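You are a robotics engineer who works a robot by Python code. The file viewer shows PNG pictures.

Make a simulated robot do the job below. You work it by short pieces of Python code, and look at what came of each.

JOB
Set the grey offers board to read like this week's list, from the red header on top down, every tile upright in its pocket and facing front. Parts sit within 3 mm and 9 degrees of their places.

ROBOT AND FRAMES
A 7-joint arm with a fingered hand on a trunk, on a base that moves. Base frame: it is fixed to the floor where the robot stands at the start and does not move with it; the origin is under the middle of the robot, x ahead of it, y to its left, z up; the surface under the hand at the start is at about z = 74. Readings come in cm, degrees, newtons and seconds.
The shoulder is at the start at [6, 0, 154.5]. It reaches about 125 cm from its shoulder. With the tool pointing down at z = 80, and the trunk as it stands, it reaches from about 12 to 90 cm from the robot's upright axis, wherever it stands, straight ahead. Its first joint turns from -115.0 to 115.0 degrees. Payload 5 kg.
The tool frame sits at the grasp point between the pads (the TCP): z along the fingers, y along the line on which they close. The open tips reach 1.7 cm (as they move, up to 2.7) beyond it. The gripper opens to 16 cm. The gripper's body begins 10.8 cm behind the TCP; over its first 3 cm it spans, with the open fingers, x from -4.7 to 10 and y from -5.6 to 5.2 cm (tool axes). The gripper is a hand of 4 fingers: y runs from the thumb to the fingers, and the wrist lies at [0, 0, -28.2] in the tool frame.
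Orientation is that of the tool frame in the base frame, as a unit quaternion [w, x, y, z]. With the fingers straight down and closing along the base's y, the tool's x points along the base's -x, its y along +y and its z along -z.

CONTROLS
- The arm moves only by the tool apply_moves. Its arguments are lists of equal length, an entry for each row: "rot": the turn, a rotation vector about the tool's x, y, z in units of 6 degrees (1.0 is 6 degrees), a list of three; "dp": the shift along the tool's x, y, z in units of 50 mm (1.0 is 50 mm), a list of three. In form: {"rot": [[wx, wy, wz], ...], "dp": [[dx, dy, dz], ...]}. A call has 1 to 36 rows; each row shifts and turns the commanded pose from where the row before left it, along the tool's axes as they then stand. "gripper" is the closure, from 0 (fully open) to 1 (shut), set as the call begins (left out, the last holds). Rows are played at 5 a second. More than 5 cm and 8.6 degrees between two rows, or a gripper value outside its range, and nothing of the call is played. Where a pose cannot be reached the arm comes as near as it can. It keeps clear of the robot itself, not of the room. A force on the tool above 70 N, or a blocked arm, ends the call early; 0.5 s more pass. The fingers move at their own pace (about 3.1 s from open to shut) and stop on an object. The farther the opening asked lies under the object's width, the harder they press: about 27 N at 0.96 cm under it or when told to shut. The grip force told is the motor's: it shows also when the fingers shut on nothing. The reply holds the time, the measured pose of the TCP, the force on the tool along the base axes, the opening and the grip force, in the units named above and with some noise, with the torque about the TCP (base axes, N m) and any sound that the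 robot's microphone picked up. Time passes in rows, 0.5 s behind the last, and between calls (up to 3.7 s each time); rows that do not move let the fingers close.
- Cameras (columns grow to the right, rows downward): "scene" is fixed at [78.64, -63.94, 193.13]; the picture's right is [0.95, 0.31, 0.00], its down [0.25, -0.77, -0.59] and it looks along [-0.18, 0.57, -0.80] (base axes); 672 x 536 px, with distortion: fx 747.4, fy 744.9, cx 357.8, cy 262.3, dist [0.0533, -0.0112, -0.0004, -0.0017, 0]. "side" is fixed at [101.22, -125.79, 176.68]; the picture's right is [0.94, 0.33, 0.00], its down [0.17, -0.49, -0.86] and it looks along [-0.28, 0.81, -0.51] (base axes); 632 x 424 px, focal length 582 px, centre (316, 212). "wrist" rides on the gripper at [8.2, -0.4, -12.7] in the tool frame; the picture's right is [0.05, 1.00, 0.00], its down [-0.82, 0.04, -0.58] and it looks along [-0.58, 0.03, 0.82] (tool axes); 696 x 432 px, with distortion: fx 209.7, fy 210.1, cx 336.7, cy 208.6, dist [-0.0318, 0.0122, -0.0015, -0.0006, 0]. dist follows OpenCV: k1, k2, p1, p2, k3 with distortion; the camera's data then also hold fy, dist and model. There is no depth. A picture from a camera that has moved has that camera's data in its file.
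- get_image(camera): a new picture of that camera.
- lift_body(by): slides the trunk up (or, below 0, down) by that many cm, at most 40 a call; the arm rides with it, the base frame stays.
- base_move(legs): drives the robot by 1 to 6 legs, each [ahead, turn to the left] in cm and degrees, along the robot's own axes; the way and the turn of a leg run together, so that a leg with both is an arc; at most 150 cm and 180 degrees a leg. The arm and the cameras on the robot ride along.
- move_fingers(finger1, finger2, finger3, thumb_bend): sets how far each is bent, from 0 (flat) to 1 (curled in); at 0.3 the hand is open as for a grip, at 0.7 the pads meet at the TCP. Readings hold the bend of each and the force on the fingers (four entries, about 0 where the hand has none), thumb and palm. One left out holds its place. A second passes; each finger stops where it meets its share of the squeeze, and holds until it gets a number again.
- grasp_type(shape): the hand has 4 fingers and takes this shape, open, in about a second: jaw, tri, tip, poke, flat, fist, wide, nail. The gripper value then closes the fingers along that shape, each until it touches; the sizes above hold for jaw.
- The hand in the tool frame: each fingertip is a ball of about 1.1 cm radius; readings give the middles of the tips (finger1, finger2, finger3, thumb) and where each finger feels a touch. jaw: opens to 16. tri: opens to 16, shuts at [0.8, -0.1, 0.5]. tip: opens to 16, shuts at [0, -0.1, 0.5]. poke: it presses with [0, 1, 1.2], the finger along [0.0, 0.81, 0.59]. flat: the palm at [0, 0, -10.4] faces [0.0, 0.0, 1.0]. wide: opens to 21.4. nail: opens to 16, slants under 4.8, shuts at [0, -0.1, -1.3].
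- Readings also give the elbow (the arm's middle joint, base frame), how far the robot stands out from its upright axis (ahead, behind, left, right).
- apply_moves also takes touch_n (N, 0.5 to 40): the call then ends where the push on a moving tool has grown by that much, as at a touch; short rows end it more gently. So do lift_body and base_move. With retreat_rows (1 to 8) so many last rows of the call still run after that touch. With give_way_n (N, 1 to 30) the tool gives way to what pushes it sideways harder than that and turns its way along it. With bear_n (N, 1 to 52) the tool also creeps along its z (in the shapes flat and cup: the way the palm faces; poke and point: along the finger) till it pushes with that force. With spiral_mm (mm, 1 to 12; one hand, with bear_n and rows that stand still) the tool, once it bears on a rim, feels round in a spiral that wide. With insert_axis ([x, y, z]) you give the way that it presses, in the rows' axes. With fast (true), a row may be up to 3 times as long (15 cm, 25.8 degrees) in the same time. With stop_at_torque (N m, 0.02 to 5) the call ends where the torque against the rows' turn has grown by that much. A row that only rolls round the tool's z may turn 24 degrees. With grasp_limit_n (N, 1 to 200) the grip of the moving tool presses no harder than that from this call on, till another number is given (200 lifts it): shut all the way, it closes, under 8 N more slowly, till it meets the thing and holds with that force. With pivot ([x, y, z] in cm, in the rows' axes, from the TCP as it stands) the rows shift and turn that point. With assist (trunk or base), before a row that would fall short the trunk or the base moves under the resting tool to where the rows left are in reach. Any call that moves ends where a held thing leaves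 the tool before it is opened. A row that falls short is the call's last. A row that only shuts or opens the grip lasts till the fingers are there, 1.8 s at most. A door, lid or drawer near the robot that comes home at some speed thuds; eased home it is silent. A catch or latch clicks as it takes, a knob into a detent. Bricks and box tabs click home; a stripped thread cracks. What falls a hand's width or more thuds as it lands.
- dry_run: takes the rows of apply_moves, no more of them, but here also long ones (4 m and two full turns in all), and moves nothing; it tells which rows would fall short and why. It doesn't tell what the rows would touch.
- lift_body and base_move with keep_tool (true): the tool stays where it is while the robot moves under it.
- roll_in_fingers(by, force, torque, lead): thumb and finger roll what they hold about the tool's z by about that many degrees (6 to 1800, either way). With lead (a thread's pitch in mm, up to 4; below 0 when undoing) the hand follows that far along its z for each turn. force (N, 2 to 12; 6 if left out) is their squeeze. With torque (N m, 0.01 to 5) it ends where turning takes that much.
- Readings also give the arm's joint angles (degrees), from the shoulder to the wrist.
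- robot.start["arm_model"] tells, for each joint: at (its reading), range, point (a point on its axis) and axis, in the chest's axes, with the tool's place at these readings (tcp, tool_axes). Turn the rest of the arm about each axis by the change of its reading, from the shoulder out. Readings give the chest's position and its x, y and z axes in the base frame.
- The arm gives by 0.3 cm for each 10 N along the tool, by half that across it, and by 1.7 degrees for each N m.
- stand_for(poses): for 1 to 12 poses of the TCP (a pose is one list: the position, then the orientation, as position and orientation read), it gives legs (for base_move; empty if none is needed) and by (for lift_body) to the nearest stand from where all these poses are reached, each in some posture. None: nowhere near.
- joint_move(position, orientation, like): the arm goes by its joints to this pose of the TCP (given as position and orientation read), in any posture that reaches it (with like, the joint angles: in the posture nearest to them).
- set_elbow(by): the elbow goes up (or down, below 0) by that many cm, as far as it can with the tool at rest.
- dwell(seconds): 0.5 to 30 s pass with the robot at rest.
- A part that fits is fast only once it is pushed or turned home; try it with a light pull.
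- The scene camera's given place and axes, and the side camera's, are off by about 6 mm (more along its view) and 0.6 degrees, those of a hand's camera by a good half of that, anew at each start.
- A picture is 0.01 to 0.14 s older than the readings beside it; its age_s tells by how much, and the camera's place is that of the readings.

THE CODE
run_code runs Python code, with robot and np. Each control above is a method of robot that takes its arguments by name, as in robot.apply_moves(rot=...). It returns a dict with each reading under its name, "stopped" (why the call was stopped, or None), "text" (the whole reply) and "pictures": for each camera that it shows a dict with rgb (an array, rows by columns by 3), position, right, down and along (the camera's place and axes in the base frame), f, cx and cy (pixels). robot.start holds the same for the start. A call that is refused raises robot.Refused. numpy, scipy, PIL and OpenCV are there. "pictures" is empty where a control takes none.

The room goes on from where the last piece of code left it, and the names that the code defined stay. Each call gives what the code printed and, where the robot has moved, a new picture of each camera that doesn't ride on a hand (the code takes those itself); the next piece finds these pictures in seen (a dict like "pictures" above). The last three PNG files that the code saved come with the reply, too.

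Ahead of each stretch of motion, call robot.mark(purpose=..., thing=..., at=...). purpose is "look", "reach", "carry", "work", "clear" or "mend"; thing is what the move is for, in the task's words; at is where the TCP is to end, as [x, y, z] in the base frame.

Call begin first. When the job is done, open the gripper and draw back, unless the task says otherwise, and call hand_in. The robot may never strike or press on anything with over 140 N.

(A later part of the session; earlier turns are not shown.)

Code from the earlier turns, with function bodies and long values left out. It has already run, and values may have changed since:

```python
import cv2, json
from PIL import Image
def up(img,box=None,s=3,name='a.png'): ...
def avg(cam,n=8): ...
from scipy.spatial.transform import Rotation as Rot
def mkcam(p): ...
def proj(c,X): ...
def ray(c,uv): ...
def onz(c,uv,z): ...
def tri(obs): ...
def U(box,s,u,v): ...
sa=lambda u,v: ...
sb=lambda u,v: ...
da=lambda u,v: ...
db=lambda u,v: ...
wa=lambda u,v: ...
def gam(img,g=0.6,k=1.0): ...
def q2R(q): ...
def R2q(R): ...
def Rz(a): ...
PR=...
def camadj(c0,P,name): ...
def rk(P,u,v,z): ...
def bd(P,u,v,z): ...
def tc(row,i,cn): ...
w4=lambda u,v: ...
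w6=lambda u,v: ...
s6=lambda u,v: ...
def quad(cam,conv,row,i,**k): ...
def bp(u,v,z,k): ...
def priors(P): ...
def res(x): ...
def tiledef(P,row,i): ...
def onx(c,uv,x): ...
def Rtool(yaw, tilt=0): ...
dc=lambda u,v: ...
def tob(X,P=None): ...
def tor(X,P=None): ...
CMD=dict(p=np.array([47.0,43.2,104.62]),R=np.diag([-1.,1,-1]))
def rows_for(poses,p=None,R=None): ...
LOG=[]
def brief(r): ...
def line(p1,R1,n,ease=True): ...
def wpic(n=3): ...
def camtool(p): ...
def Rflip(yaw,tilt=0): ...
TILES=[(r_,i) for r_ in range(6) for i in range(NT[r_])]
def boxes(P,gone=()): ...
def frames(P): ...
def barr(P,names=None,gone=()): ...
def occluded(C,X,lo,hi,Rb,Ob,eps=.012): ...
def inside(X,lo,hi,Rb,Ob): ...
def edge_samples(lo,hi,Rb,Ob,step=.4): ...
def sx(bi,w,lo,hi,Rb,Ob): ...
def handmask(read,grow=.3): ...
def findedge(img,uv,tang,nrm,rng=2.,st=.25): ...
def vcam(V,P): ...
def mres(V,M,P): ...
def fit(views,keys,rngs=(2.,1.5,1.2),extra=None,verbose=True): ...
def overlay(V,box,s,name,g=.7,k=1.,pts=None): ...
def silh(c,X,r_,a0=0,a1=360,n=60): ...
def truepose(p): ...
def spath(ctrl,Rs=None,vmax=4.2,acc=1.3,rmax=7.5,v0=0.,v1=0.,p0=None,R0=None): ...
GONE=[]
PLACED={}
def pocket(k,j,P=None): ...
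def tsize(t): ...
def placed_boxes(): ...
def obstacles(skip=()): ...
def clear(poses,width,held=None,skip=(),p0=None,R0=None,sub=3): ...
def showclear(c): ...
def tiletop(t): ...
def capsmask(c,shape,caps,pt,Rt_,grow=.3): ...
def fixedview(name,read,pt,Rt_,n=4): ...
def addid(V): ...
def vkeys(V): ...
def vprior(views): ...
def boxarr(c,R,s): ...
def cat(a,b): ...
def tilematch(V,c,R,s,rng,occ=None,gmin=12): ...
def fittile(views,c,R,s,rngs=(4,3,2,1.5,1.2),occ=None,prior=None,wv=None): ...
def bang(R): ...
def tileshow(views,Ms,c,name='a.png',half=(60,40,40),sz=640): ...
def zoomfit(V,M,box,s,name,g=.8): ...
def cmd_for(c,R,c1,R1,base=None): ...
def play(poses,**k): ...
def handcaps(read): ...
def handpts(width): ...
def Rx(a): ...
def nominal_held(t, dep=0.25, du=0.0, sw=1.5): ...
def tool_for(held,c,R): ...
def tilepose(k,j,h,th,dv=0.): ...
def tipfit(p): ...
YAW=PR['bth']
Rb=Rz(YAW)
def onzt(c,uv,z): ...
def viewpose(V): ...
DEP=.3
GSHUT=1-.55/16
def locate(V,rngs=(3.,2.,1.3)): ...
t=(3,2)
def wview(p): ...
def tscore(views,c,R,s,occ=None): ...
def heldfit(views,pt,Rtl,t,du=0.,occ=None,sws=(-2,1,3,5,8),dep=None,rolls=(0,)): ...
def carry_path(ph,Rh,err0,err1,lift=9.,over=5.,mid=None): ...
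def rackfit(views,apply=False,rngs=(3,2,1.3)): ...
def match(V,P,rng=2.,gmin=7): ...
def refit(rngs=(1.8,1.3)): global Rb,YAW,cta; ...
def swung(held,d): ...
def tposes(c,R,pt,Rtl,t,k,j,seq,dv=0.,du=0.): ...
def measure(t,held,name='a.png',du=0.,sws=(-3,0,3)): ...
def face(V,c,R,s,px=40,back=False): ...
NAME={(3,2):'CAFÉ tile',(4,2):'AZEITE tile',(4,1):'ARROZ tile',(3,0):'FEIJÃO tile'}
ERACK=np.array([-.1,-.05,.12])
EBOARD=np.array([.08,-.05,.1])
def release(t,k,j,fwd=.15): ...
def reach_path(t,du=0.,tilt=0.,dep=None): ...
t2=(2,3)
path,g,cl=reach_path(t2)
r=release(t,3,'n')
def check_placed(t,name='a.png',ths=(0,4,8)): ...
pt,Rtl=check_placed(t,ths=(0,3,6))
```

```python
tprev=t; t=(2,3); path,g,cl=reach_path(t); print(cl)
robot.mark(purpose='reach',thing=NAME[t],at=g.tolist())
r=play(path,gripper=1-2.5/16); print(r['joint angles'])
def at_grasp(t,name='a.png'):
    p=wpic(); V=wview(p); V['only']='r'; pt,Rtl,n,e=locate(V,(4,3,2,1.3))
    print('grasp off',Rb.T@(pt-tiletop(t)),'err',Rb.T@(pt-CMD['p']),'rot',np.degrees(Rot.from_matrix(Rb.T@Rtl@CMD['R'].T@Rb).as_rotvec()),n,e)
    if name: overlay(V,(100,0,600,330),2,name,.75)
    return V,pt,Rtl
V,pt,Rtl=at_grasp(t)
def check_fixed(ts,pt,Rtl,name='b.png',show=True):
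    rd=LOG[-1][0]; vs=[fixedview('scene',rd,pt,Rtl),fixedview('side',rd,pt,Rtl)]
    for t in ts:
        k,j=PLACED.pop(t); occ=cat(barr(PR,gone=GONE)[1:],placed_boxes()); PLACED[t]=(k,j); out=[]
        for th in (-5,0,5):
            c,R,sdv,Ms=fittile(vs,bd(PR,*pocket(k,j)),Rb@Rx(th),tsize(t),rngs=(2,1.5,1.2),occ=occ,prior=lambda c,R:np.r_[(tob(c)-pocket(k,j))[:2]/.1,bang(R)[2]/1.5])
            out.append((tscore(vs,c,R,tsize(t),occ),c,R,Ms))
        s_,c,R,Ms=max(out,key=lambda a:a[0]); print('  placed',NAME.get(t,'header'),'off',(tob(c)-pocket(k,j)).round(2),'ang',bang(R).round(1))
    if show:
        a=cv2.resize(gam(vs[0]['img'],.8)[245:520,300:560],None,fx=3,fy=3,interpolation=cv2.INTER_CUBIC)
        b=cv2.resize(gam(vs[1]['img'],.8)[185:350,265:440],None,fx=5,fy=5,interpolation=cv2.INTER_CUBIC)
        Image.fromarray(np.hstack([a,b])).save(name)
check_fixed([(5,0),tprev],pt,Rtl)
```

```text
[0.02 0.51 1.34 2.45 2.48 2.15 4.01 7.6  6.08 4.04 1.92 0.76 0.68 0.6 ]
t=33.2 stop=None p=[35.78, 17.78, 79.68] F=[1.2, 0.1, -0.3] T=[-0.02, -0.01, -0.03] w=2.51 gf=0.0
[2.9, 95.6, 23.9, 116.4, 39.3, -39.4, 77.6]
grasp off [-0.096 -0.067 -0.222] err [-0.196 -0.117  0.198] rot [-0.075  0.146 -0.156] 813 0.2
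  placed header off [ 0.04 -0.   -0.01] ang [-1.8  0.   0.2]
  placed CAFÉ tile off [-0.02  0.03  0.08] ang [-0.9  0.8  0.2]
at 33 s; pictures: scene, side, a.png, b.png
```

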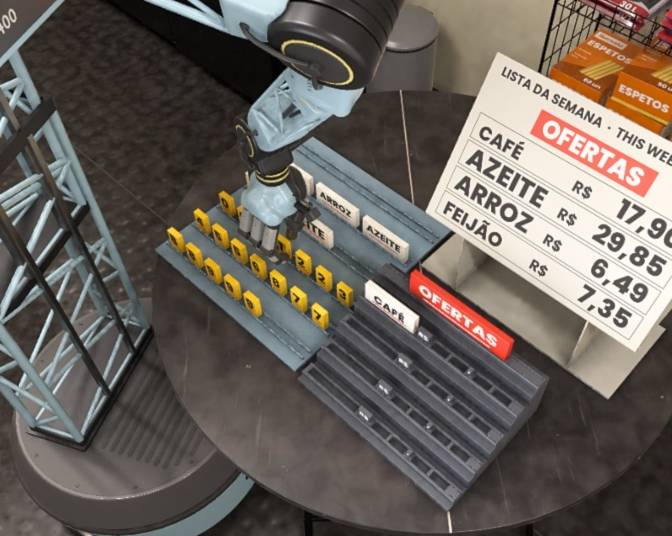

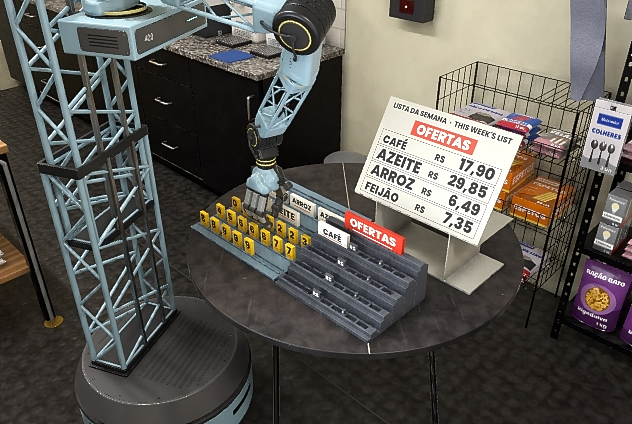

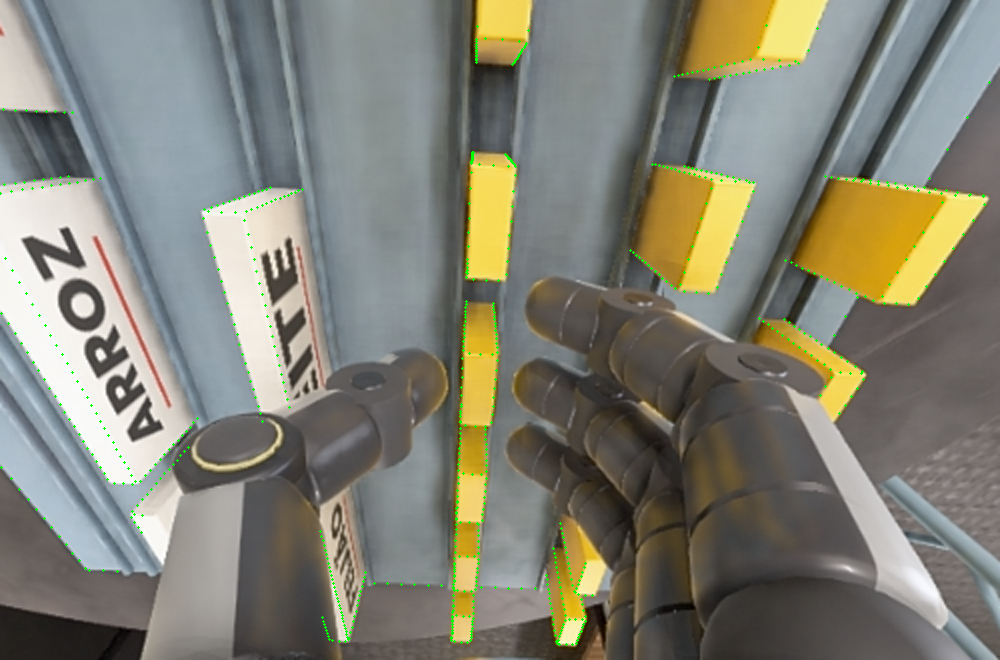

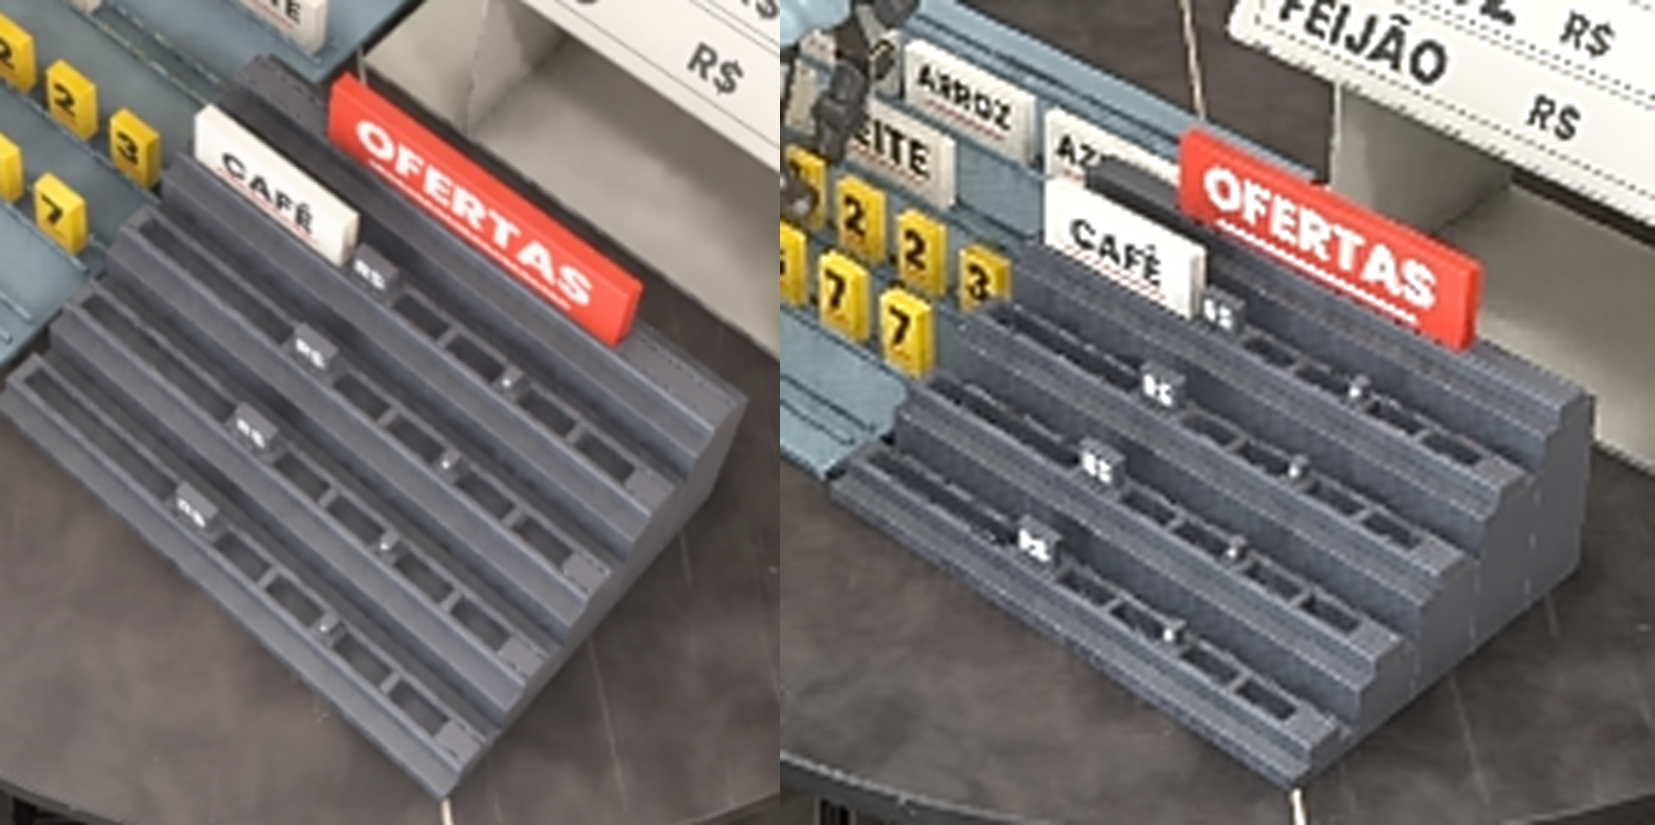

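```python
def grip(t,pt,du=0.,lim=8,dep=None):
    g=tiletop(t)-[0,0,DEP if dep is None else dep]+Rb@np.array([du,.08,0]); pn=CMD['p']+g-pt
    r=play([(pn,CMD['R'])]*5,gripper=GSHUT,grasp_limit_n=lim); GONE.append(t)
    print('  fingers',r['finger forces'],r['fingertips']); return r
def held_at_rack(t,du=0.,name='a.png'):
    p=wpic(); V=wview(p); V['only']='r'; V['extra']=cat(V['extra'],boxarr(tiletop(t)-[0,0,5.03],Rb,tsize(t)+[.2,.6,0]))
    pt,Rtl,n,e=locate(V,(4,3,2,1.3)); (c,R,sdv,Ms),sc=heldfit([V],pt,Rtl,t,du,occ=barr(PR,gone=GONE)[1:],sws=(-3,0,3,6))
    print('  held',(c-pt)@Rtl,'sw',np.degrees(Rot.from_matrix(Rtl.T@R@np.diag([1.,-1,-1])).as_rotvec()),sdv,sc)
    if name: zoomfit(V,Ms[0],(280,110,410,250),6,name,.7)
    return ((c-pt)@Rtl,Rtl.T@R,tsize(t)),pt,Rtl
r=grip(t,pt)
held,pt,Rtl=held_at_rack(t)
```

```text
t=34.7 stop=None p=[35.97, 17.8, 79.56] F=[0.3, -0.9, -0.1] T=[-0.01, 0.01, -0.03] w=1.02 gf=8.3
  fingers [0.1, 3.4, 0.0, 0.0, 2.8, 0.0] [[2.96, 1.09, 0.51], [-0.01, 1.59, 0.5], [-3.02, 1.2, 0.41], [0.01, -1.58, 0.28]]
  held [-0.139 -0.236  4.71 ] sw [ 4.942 -0.315  1.909] [0.061 0.043 0.099 0.463 0.472 0.502] [(2015, 4.9), (1903, 0.2), (1900, 0.2), (1890, 0.3)]
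at 35 s; pictures: scene, side, a.png
```

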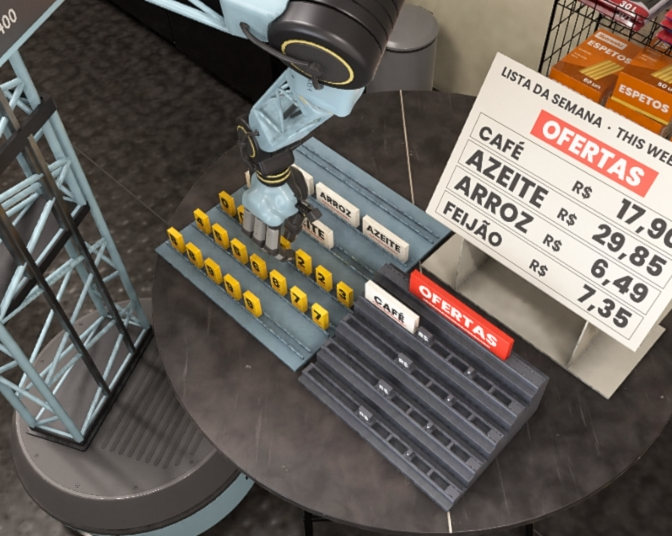

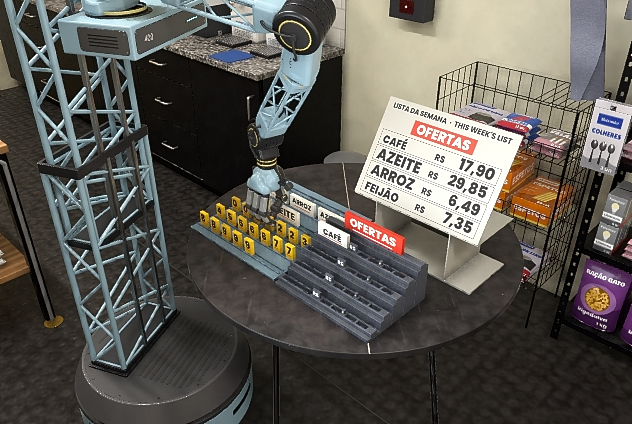

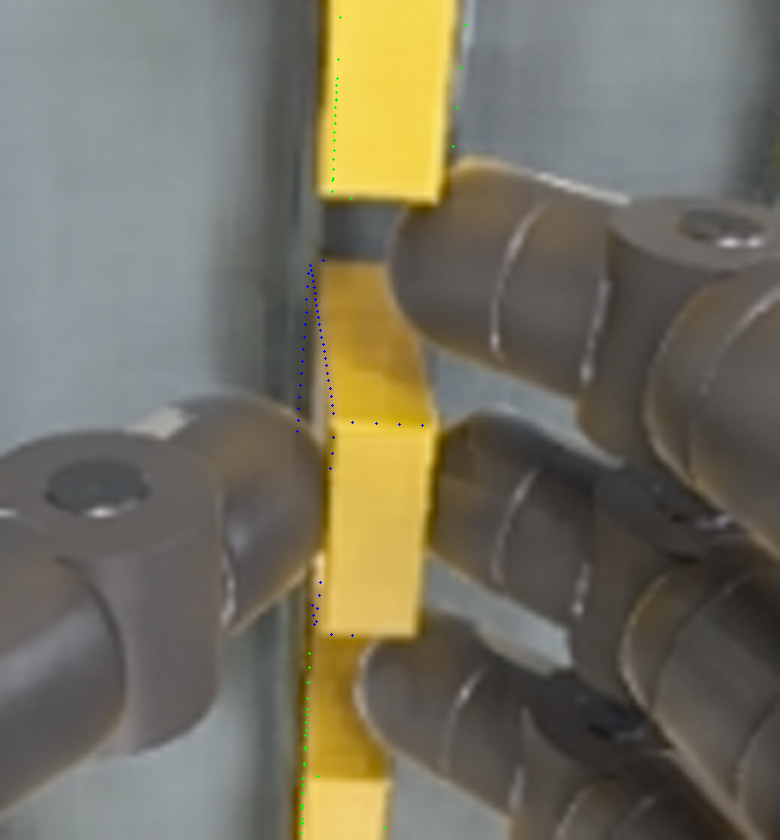

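```python
def handocc(C,X,read,pt,Rtl,grow=0.):
    Ct=(C-pt)@Rtl; Xt=(X-pt)@Rtl; occ=np.zeros(len(X),bool); d=Xt-Ct; L=np.linalg.norm(d,axis=1); d=d/L[:,None]
    for i,(a,b,r_) in enumerate(handcaps(read)):
        for s in np.linspace(0,1,9):
            q=a+(b-a)*s-Ct; tt=np.clip(d@q,0,L-.25)
            occ|=np.linalg.norm(q-d*tt[:,None],axis=1)<r_+grow-(.03 if i%3==0 else -.08)
    return occ
def tilematch(V,c,R,s,rng,occ=None,gmin=12):
    A=boxarr(c,R,s); bi,w,ax,eid=edge_samples(*A,.12 if V['name']=='wrist' else .3); X=sx(bi,w,*A); cam=vcam(V,PR); uv=proj(cam,X); H,Wd=V['img'].shape[:2]
    k=(uv[:,0]>3)&(uv[:,0]<Wd-4)&(uv[:,1]>3)&(uv[:,1]<H-4)&~occluded(cam['C'],X,*A,eps=.002)
    if occ is not None: k&=~occluded(cam['C'],X,*occ,eps=-.03)
    if V['name']=='wrist' and 'read' in V: k&=~handocc(cam['C'],X,V['read'],*viewpose(V),.03)
    elif V.get('mask') is not None: k&=~V['mask'][np.clip(uv[:,1].round().astype(int),0,H-1),np.clip(uv[:,0].round().astype(int),0,Wd-1)]
    bi,w,ax,eid,X,uv=[a[k] for a in (bi,w,ax,eid,X,uv)]
    if len(bi)==0: return None
    tg=proj(cam,X+.01*R.T[ax])-uv; sc=np.linalg.norm(tg,axis=1)/.01; tg/=np.linalg.norm(tg,axis=1)[:,None]; nr=np.stack([-tg[:,1],tg[:,0]],1)
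    off,g,ok=findedge(V['img'],uv,tg,nr,rng); k=ok&(g>gmin)&(sc>1.5)
    return dict(L=((X-c)@R)[k],uv=(uv+off[:,None]*nr)[k],nr=nr[k],g=g[k],eid=eid[k],alluv=uv,cam=cam)
held,pt,Rtl=held_at_rack(t)
```

```text
held [-0.139 -0.042  4.693] sw [ 2.608 -0.47   0.875] [0.034 0.023 0.075 0.26  0.333 0.412] [(5474, 2.6), (5473, 2.6), (4648, 4.6), (2771, 0.7)]
at 35 s; pictures: a.png
```

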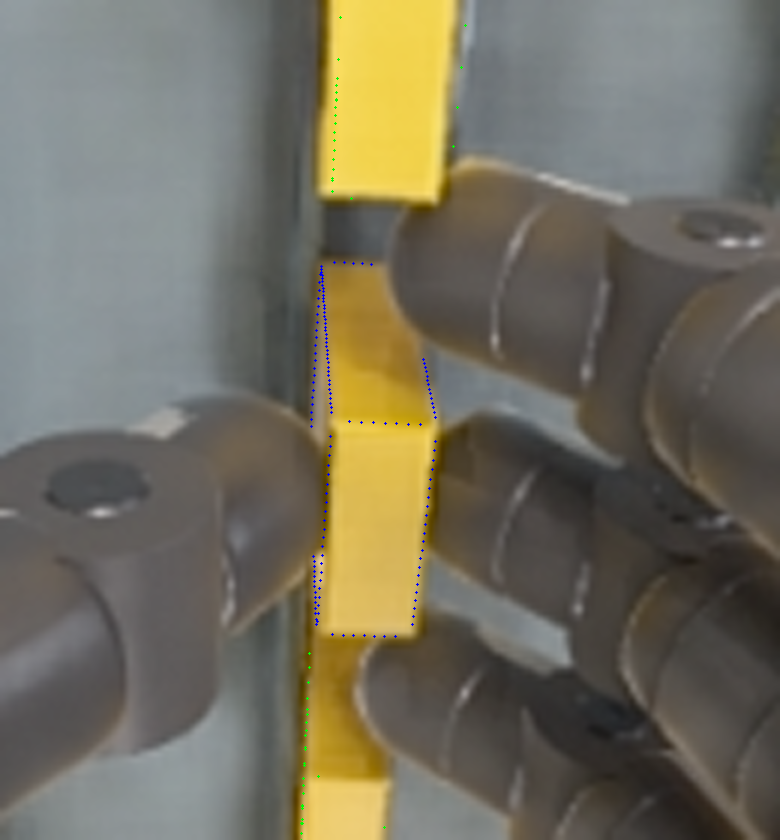

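```python
def carry_path(t,k,j,held,pt,th,hh=.7):
    ph,Rh=tool_for(held,*tilepose(k,j,PR['rh']+hh,th)); pe=ph-Rb@EBOARD; p0=CMD['p']; b0=tob(p0); b1=tob(pe); E0=pt-p0; cand=[]
    for up0 in (8,10,13):
        for vm in (0,-2.5,-5):
            for zm in (1,3,5,7):
                for up1,fw in ((4,1.),(6,2.5),(7,5.)):
                    um=b0[0]+(b1[0]-b0[0])*.55
                    mid=bd(PR,um,b0[1]+(b1[1]-b0[1])*.7+vm,max(b1[2],86)+zm)
                    ctrl=[p0+[0,0,up0],mid,pe+Rb@np.array([0,-fw,up1]),pe]
                    cand.append((np.linalg.norm(np.diff(np.vstack([p0]+ctrl),axis=0),axis=1).sum(),ctrl))
    for L,ctrl in sorted(cand,key=lambda a:a[0]):
        path=spath(ctrl,[(.15,CMD['R']),(.75,Rh)],vmax=4.5); X=np.array([a for a,b in path]); n=len(X)
        s=np.linspace(0,1,n)[:,None]; tp=[(a+e,b) for (a,b),e in zip(path,E0*(1-s)+s*(Rb@EBOARD))]
        cl=clear(tp,.6,held,p0=pt,sub=2); ch=np.array([a[0][0] for a in cl]); ctl=np.array([a[1][0] for a in cl])
        d0=np.linalg.norm(X-p0,axis=1); d0=np.r_[0,d0[:-1]]; d1=np.linalg.norm(X-pe,axis=1)
        need=np.minimum(np.minimum(d0*.3-.2,.35+d1*.17),1.4)
        low=(X[:,2]<p0[2]+2.)&(np.arange(n)<n//2)
        if (ctl>need).all() and (ch>np.minimum(need,1.4)-.15).all() and np.linalg.norm((X-p0)[low,:2],axis=1).max()<.25: return path,ph,cl
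    raise RuntimeError('no path')
def carry(t,k,j,held,pt,th,du=0.,name='a.png'):
    path,ph,cl=carry_path(t,k,j,held,pt,th)
    print('  carry',len(path),'rows',[a[0][0] for a in cl],[a[1][0] for a in cl])
    d=robot.dry_run(**rows_for(path))['text']; assert d.startswith('every row'),d
    robot.mark(purpose='carry',thing=NAME[t],at=(ph-[0,0,1.5]).tolist())
    r=play(path); print('  joints',r['joint angles'],r['finger forces']); assert r['stopped'] is None
    out=measure(t,held,name,du); print('   pocket',pocket(k,j)); return out
def measure(t,held,name='a.png',du=0.,sws=(-3,0,3)):
    p=wpic(); V=wview(p); V['only']='b'; rd=p['read']; pt,Rtl=viewpose(V)
    ex=V['extra']; V['extra']=cat(ex,boxarr(pt+Rtl@held[0],Rtl@held[1],held[2]+[.3,.5,0]))
    pt,Rtl,n,e=locate(V,(3,2,1.3)); sw0=np.degrees(Rot.from_matrix(held[1]@np.diag([1.,-1,-1])).as_rotvec())[0]
    (c,R,sdv,Ms),sc=heldfit([V],pt,Rtl,t,-held[0][0],occ=cat(barr(PR,gone=TILES)[1:],ex),sws=[sw0+a for a in sws],dep=5-held[0][2])
    print('  loc',n,e,'err',Rb.T@(pt-CMD['p']),'| tile',tob(c),bang(R),'sd',sdv[:3])
    print('   tool',(c-pt)@Rtl,'sw',np.degrees(Rot.from_matrix(Rtl.T@R@np.diag([1.,-1,-1])).as_rotvec()),sc)
    V['extra']=cat(ex,boxarr(c,R,held[2]))
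    if name: zoomfit(V,Ms[0],*(((260,70,430,240),5) if t[0]<3 else ((240,50,440,260),4)),name,.7)
    return V,pt,Rtl,c,R
V,pt,Rtl,c,R=carry(t,3,0,held,pt,13.5)
```

```text
carry 16 rows [-0.04, 0.06, 2.0, 4.95, 7.73, 7.79, 5.43, 4.98, 5.66, 4.91, 5.02, 4.7, 3.75, 2.56, 1.59, 1.25] [0.34, 1.59, 1.16, 1.88, 4.68, 6.92, 5.71, 2.66, 2.69, 3.28, 3.33, 2.44, 2.33, 0.66, 0.56, 0.57]
t=38.4 stop=None p=[70.61, -0.34, 89.86] F=[0.8, 0.4, -0.2] T=[0.0, -0.04, 0.01] w=0.56 gf=0.8
  joints [7.5, 76.3, 3.6, 93.1, 44.8, 9.4, 63.4] [0.1, 1.5, 0.0, 0.2, 1.3, 0.0]
  loc 593 0.25 err [-0.022 -0.162  0.194] | tile [17.311 16.494 85.126] [ 9.825 -0.087  0.607] sd [0.029 0.032 0.074]
   tool [-0.112  0.17   4.831] sw [-0.903 -0.546  0.195] [(5043, 9.8), (4977, 9.7), (4573, 17.1)]
   pocket [17.376 16.801 83.269]
at 38 s; pictures: scene, side, a.png
```

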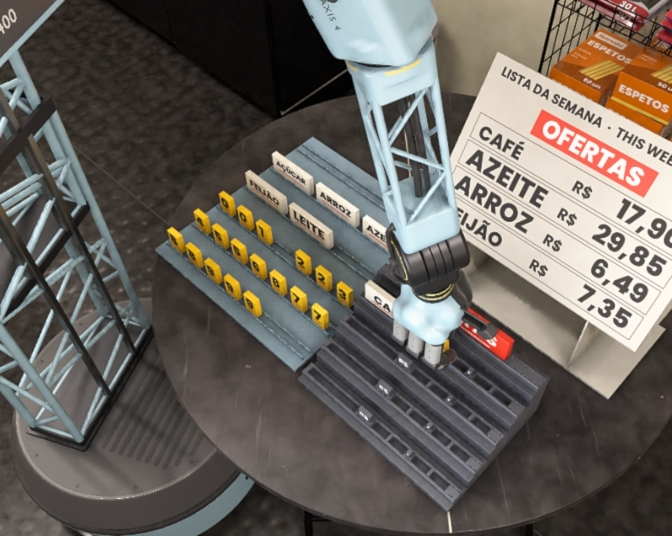

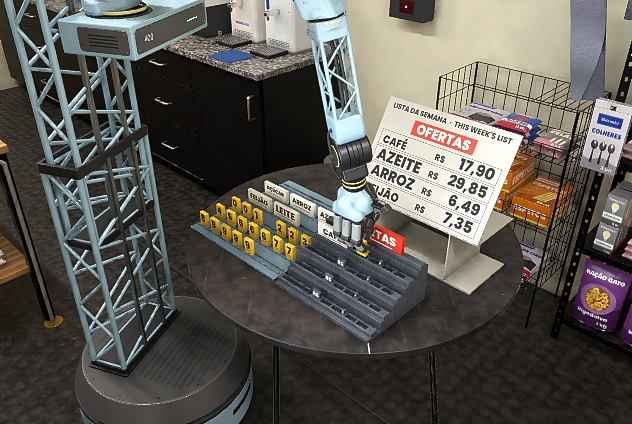

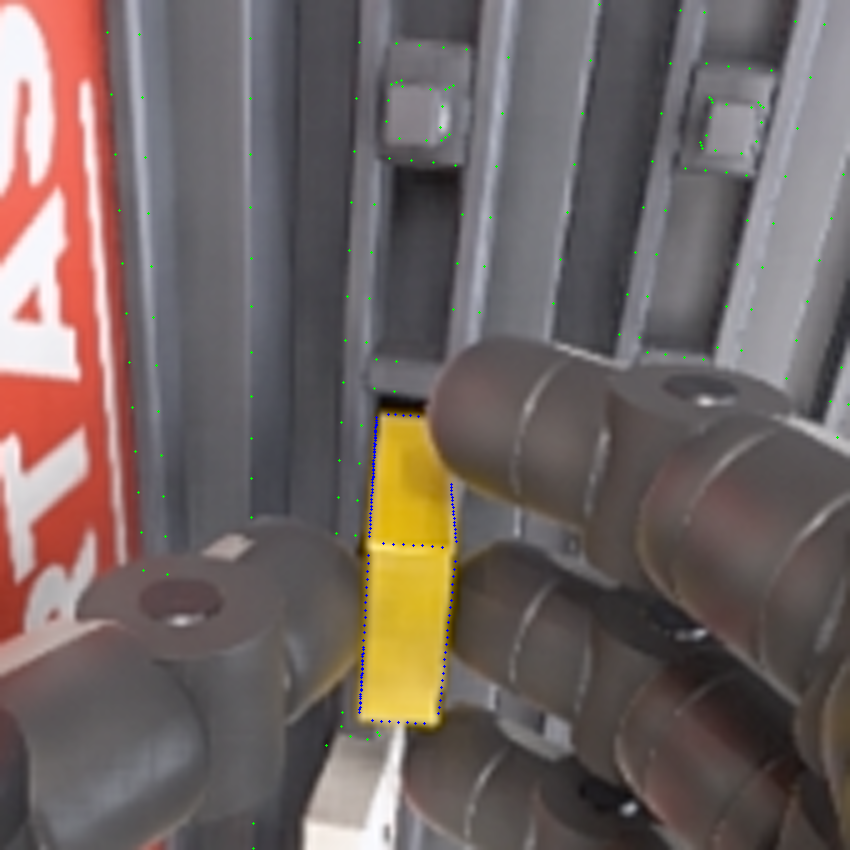

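```python
def insert(t,k,j,V,pt,Rtl,c,R,seq,name='b.png',**kw):
    ps,tr=tposes(c,R,pt,Rtl,t,k,j,seq,dv=0.)
    print('  clear',[a[0] for a in clear(tr,.9,p0=pt,R0=Rtl,sub=1)],clear(tr[-1:],2.,p0=tr[-1][0],R0=tr[-1][1])[0][0])
    r=play(ps,touch_n=4.5,**kw); print('  ',r['finger forces'])
    held=swung(((c-pt)@Rtl,Rtl.T@R,tsize(t)),seq[-1][2]*.7)
    out=measure(t,held,name); print('   off',tob(out[3])-pocket(k,j)); return out
V,pt,Rtl,c,R=insert(t,3,0,V,pt,Rtl,c,R,[(1.7,10.3,0),(1.5,10.5,0),(1.2,10.5,0),(.8,10.5,0),(.4,10,-.5)])
```

```text
clear [(1.01, 'th.1/P4h'), (0.95, 'th.1/P4h'), (0.82, 'th.1/P4h'), (0.61, 'th.1/P4h'), (0.38, 'th.1/P4h')] (0.07, 'th.1/P4h')
t=39.8 stop=None p=[70.84, -0.08, 88.47] F=[0.4, -0.3, -0.4] T=[0.04, 0.05, 0.03] w=0.56 gf=0.5
   [0.0, 1.4, 0.0, 0.1, 1.6, 0.1]
  loc 572 0.26 err [ 0.056 -0.188  0.219] | tile [17.279 16.939 83.738] [11.111  2.214  0.027] sd [0.139 0.102 0.123]
   tool [-0.282  0.131  4.802] sw [-0.538 -2.697  0.456] [(5322, 11.1), (5210, 11.1), (5114, 11.0)]
   off [-0.096  0.138  0.469]
at 40 s; pictures: scene, side, b.png
```

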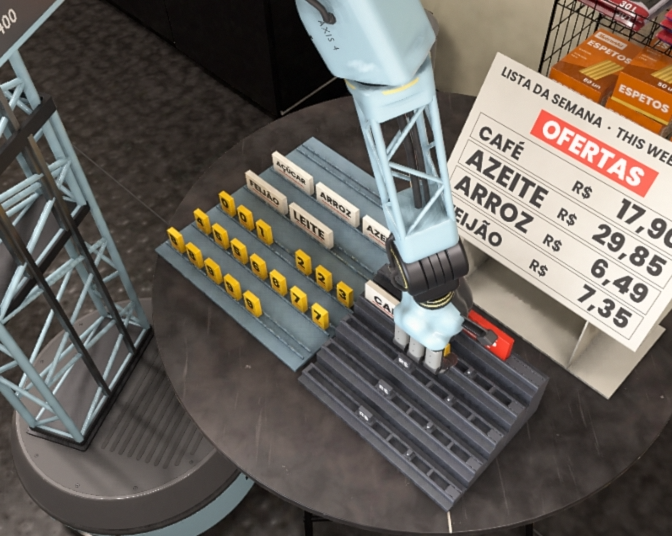

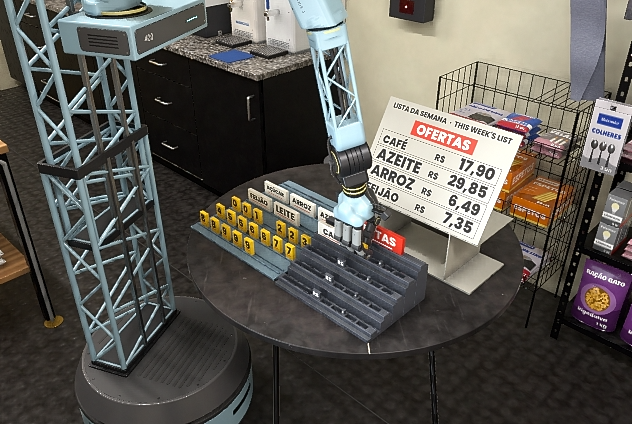

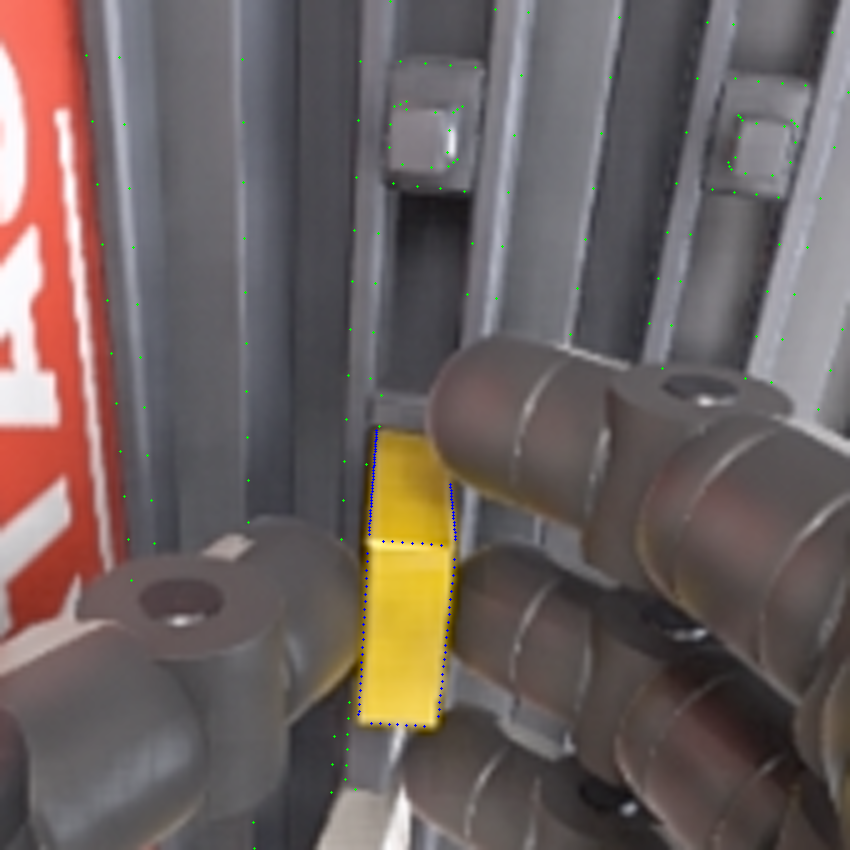

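```python
GSHUT=1.0
def release(t,k,j):
    robot.mark(purpose='clear',thing=NAME[t],at=(CMD['p']+[0,0,3]).tolist())
    r=play([(CMD['p'],CMD['R'])],gripper=1-1.9/16); PLACED[t]=(k,j); print('  ',r['finger forces']); return r
def side_shift(t):
    if t[0]>2: return 0.
    L=(t[0],t[1]-1) in TILES and (t[0],t[1]-1) not in GONE; R_=(t[0],t[1]+1) in TILES and (t[0],t[1]+1) not in GONE
    return .25*(int(L)-int(R_))
ERACK=np.array([-.05,0.,.15])
def reach(t,du=None,tilt=0.,name='a.png',prev=None):
    du=side_shift(t) if du is None else du
    path,g,cl=reach_path(t,du,tilt); print('  reach',len(path),cl)
    d=robot.dry_run(**rows_for(path))['text']; assert d.startswith('every row'),d
    robot.mark(purpose='reach',thing=NAME[t],at=g.tolist())
    r=play(path,gripper=1-2.5/16); print('  joints',r['joint angles']); assert r['stopped'] is None
    V,pt,Rtl=at_grasp(t,name)
    if prev: check_fixed(prev,pt,Rtl)
    return du,pt,Rtl
release(t,3,0); tprev=t; t=(1,6)
du,pt,Rtl=reach(t,prev=[(5,0),tprev])
```

```text
t=41.2 stop=None p=[70.85, -0.08, 88.48] F=[-0.6, 0.1, 0.0] T=[-0.03, -0.02, 0.01] w=1.99 gf=0.0
   [0.1, 0.0, 0.0, 0.0, 0.0, 0.1]
  reach 14 [-0.18  0.4   1.39  2.3   2.15  2.24  2.59  3.25  4.02  3.64  1.86  1.04  0.92  0.89]
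t=44.5 stop=None p=[48.42, 4.9, 79.54] F=[-0.2, 0.0, -0.6] T=[-0.02, 0.02, 0.0] w=2.52 gf=0.0
  joints [9.6, 88.0, 13.8, 108.5, 41.1, -21.1, 66.9]
grasp off [ 0.408 -0.021 -0.309] err [ 0.108 -0.021  0.141] rot [-0.061  0.218  0.011] 680 0.19
  placed header off [ 0.04  0.01 -0.01] ang [-1.6  0.1  0.3]
  placed digit tile 1 off [0.01 0.05 0.09] ang [-0.6  0.4  0.3]
at 44 s; pictures: scene, side, a.png, b.png
```

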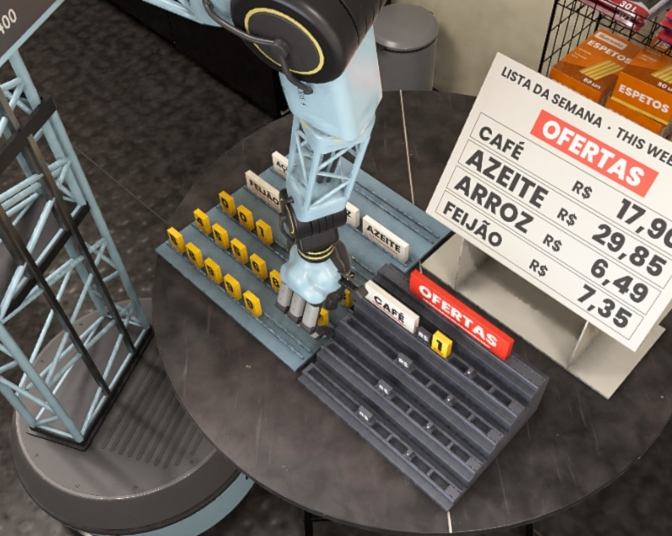

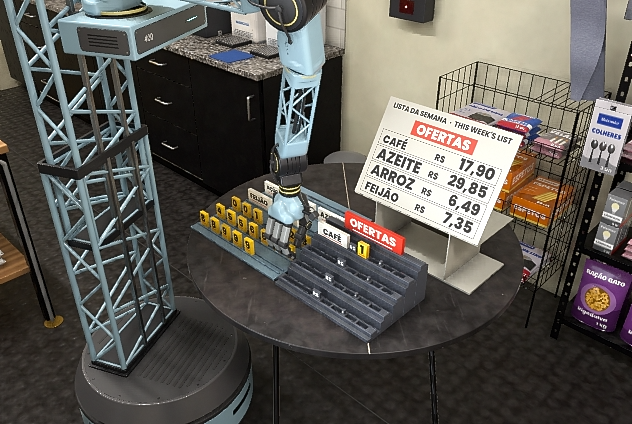

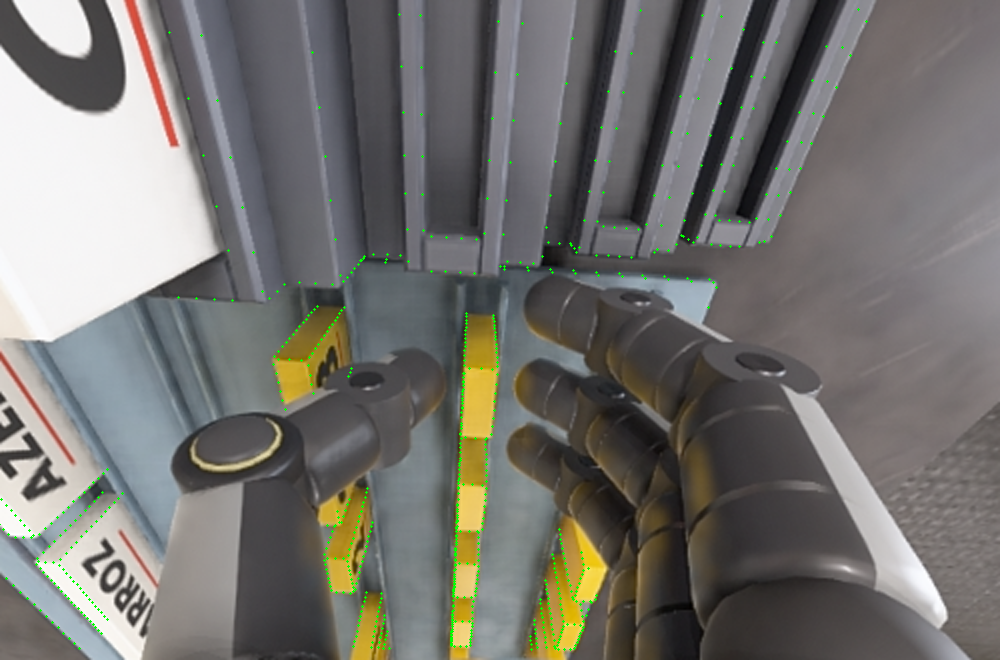

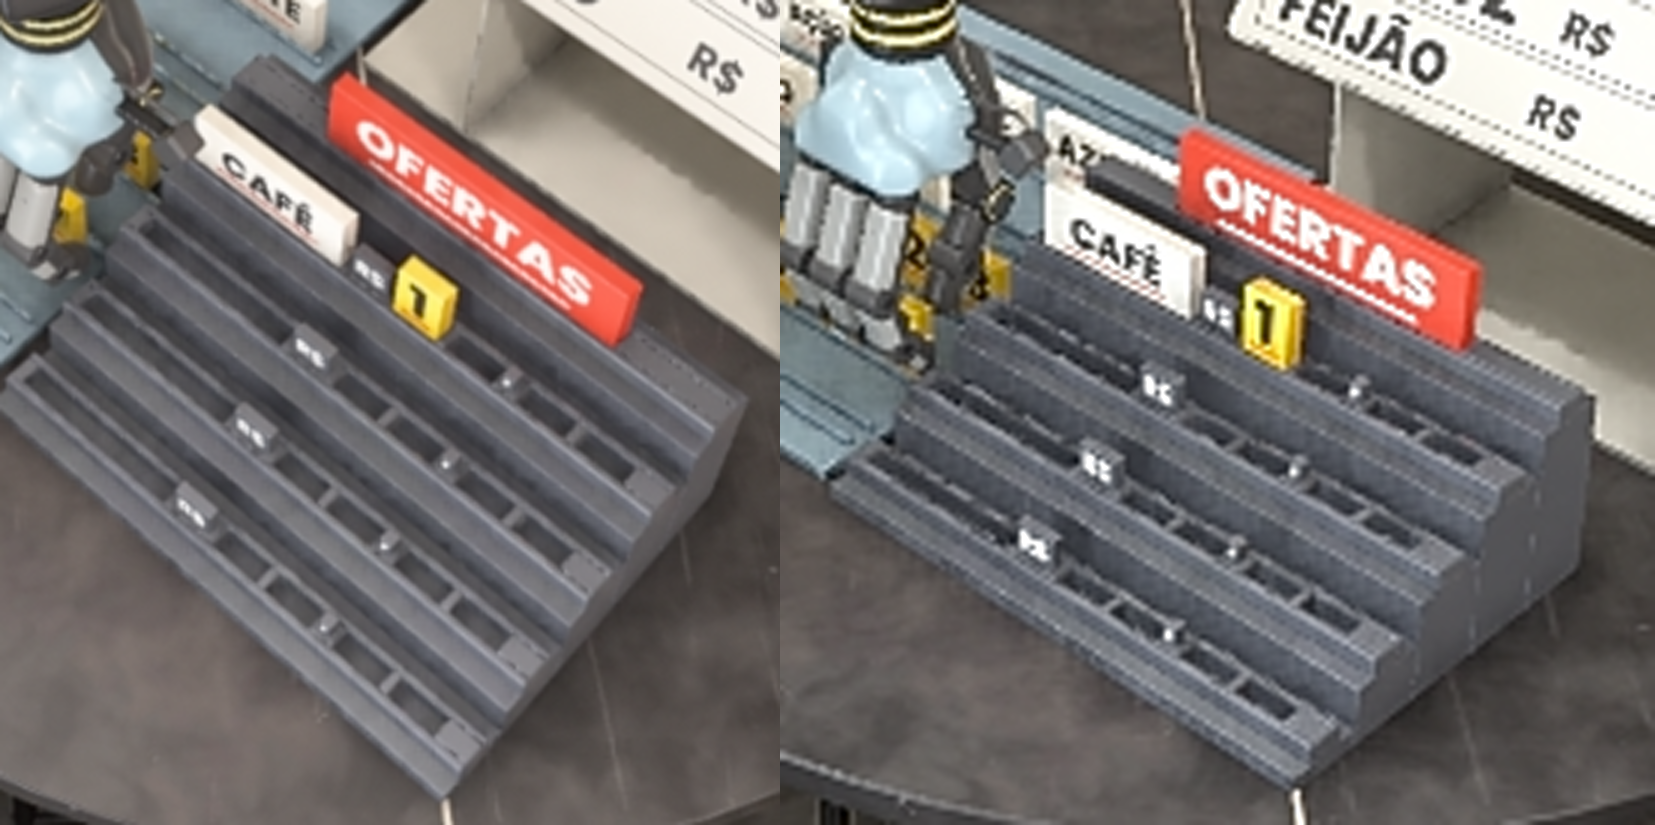

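```python
def grip(t,pt,du=0.,lim=9,dep=None):
    g=tiletop(t)-[0,0,DEP if dep is None else dep]+Rb@np.array([du,0,0]); e=Rb.T@(g-pt)
    e=np.where(abs(e)>[.17,.12,.1],e*.7,0)
    r=play([(CMD['p']+Rb@e,CMD['R'])]*(5 if e.any() else 1),gripper=GSHUT,grasp_limit_n=lim); GONE.append(t)
    print('  fingers',r['finger forces'],r['fingertips']); return r
r=grip(t,pt,du)
held,pt,Rtl=held_at_rack(t,du,'b.png')
assert r['finger forces'][4]>1 and abs(held[0][2]-4.7)<.35
V,pt,Rtl,c,R=carry(t,3,1,held,pt,12.5)
```

```text
t=45.8 stop=None p=[48.43, 4.9, 79.56] F=[0.1, -0.4, -0.2] T=[-0.01, -0.02, 0.02] w=0.55 gf=8.4
  fingers [0.0, 1.0, 0.1, 0.0, 1.1, 0.0] [[3.02, 0.74, 0.62], [-0.03, 1.62, 0.59], [-3.04, 0.91, 0.7], [0.03, -1.69, 0.44]]
  held [0.177 0.014 4.231] sw [0.604 3.391 0.235] [0.193 0.097 0.183 0.734 1.063 0.551] [(4441, 0.5), (4419, 6.5), (4385, 3.8), (4369, 4.0)]
Traceback (most recent call last):
  File "code47", line 9, in <module>
    assert r['finger forces'][4]>1 and abs(held[0][2]-4.7)<.35
           ^^^^^^^^^^^^^^^^^^^^^^^^^^^^^^^^^^^^^^^^^^^^^^^^^^^
AssertionError
at 46 s; pictures: scene, side, b.png
```

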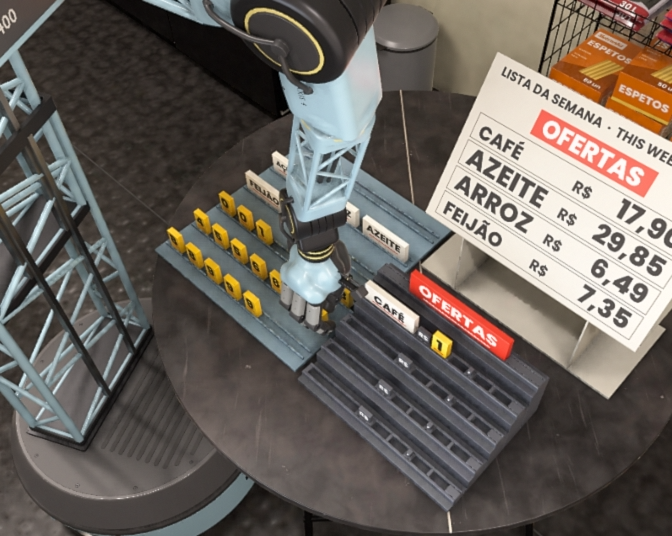

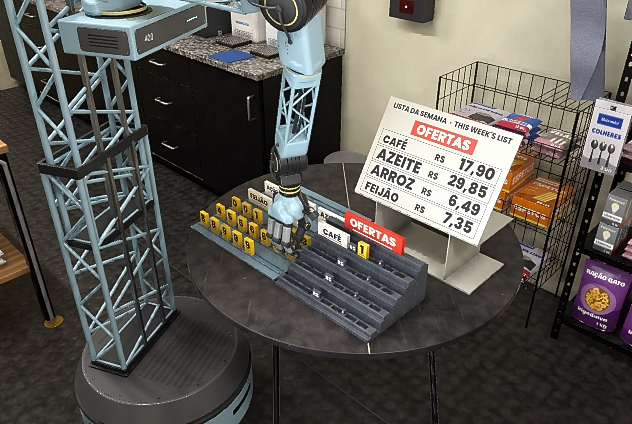

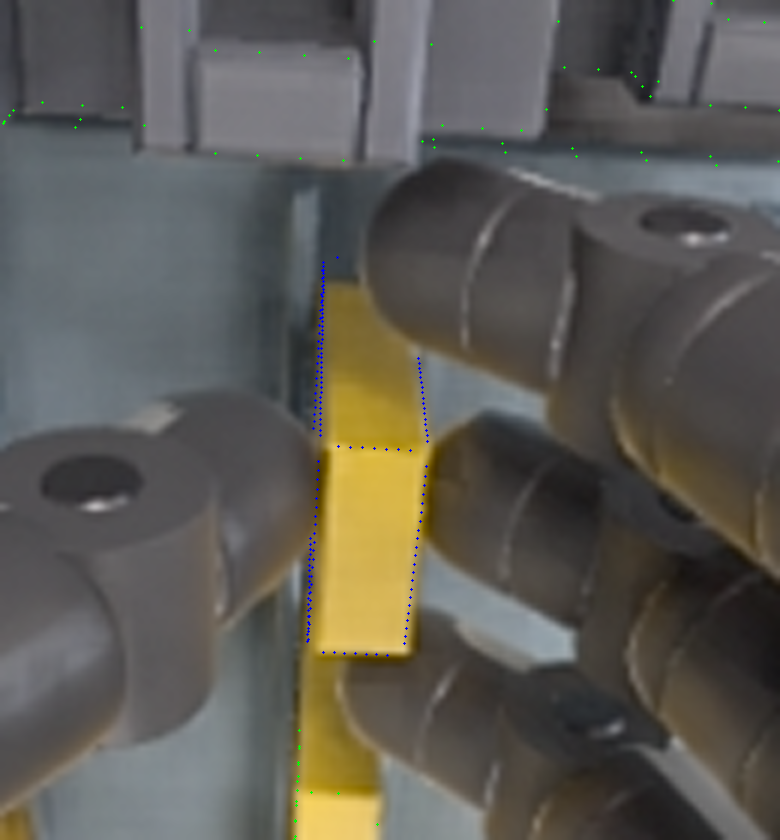

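```python
print(r['bend'])
def fingers(**k):
    r=robot.move_fingers(**k); LOG.append(({a:b for a,b in r.items() if a!='pictures'},dict(CMD))); print(brief(r),'\n  ',r['bend'],r['finger forces'],r['fingertips']); return r
r=fingers(finger1=.64,finger2=.74,finger3=.64,thumb_bend=.71)
held,pt,Rtl=held_at_rack(t,.4,'b.png')
```

```text
[0.71, 0.67, 0.7, 0.68]
t=46.8 stop=None p=[48.43, 4.9, 79.58] F=[-0.6, -0.9, 0.4] T=[0.01, -0.02, 0.03] w=2.43 gf=6.6 
   [0.69, 0.65, 0.68, 0.7] [0.0, 6.6, 0.0, 0.0, 6.8, 0.1] [[3.03, 1.38, 0.64], [-0.04, 1.99, 0.73], [-2.99, 1.54, 0.56], [-0.03, -1.13, 0.37]]
  held [-0.026 -0.062  4.375] sw [ 0.81   2.019 -0.69 ] [0.15  0.064 0.146 0.508 0.941 0.588] [(2224, 0.8), (2106, 0.6), (1313, -0.3), (1236, -5.3)]
at 47 s; pictures: scene, side, b.png
```

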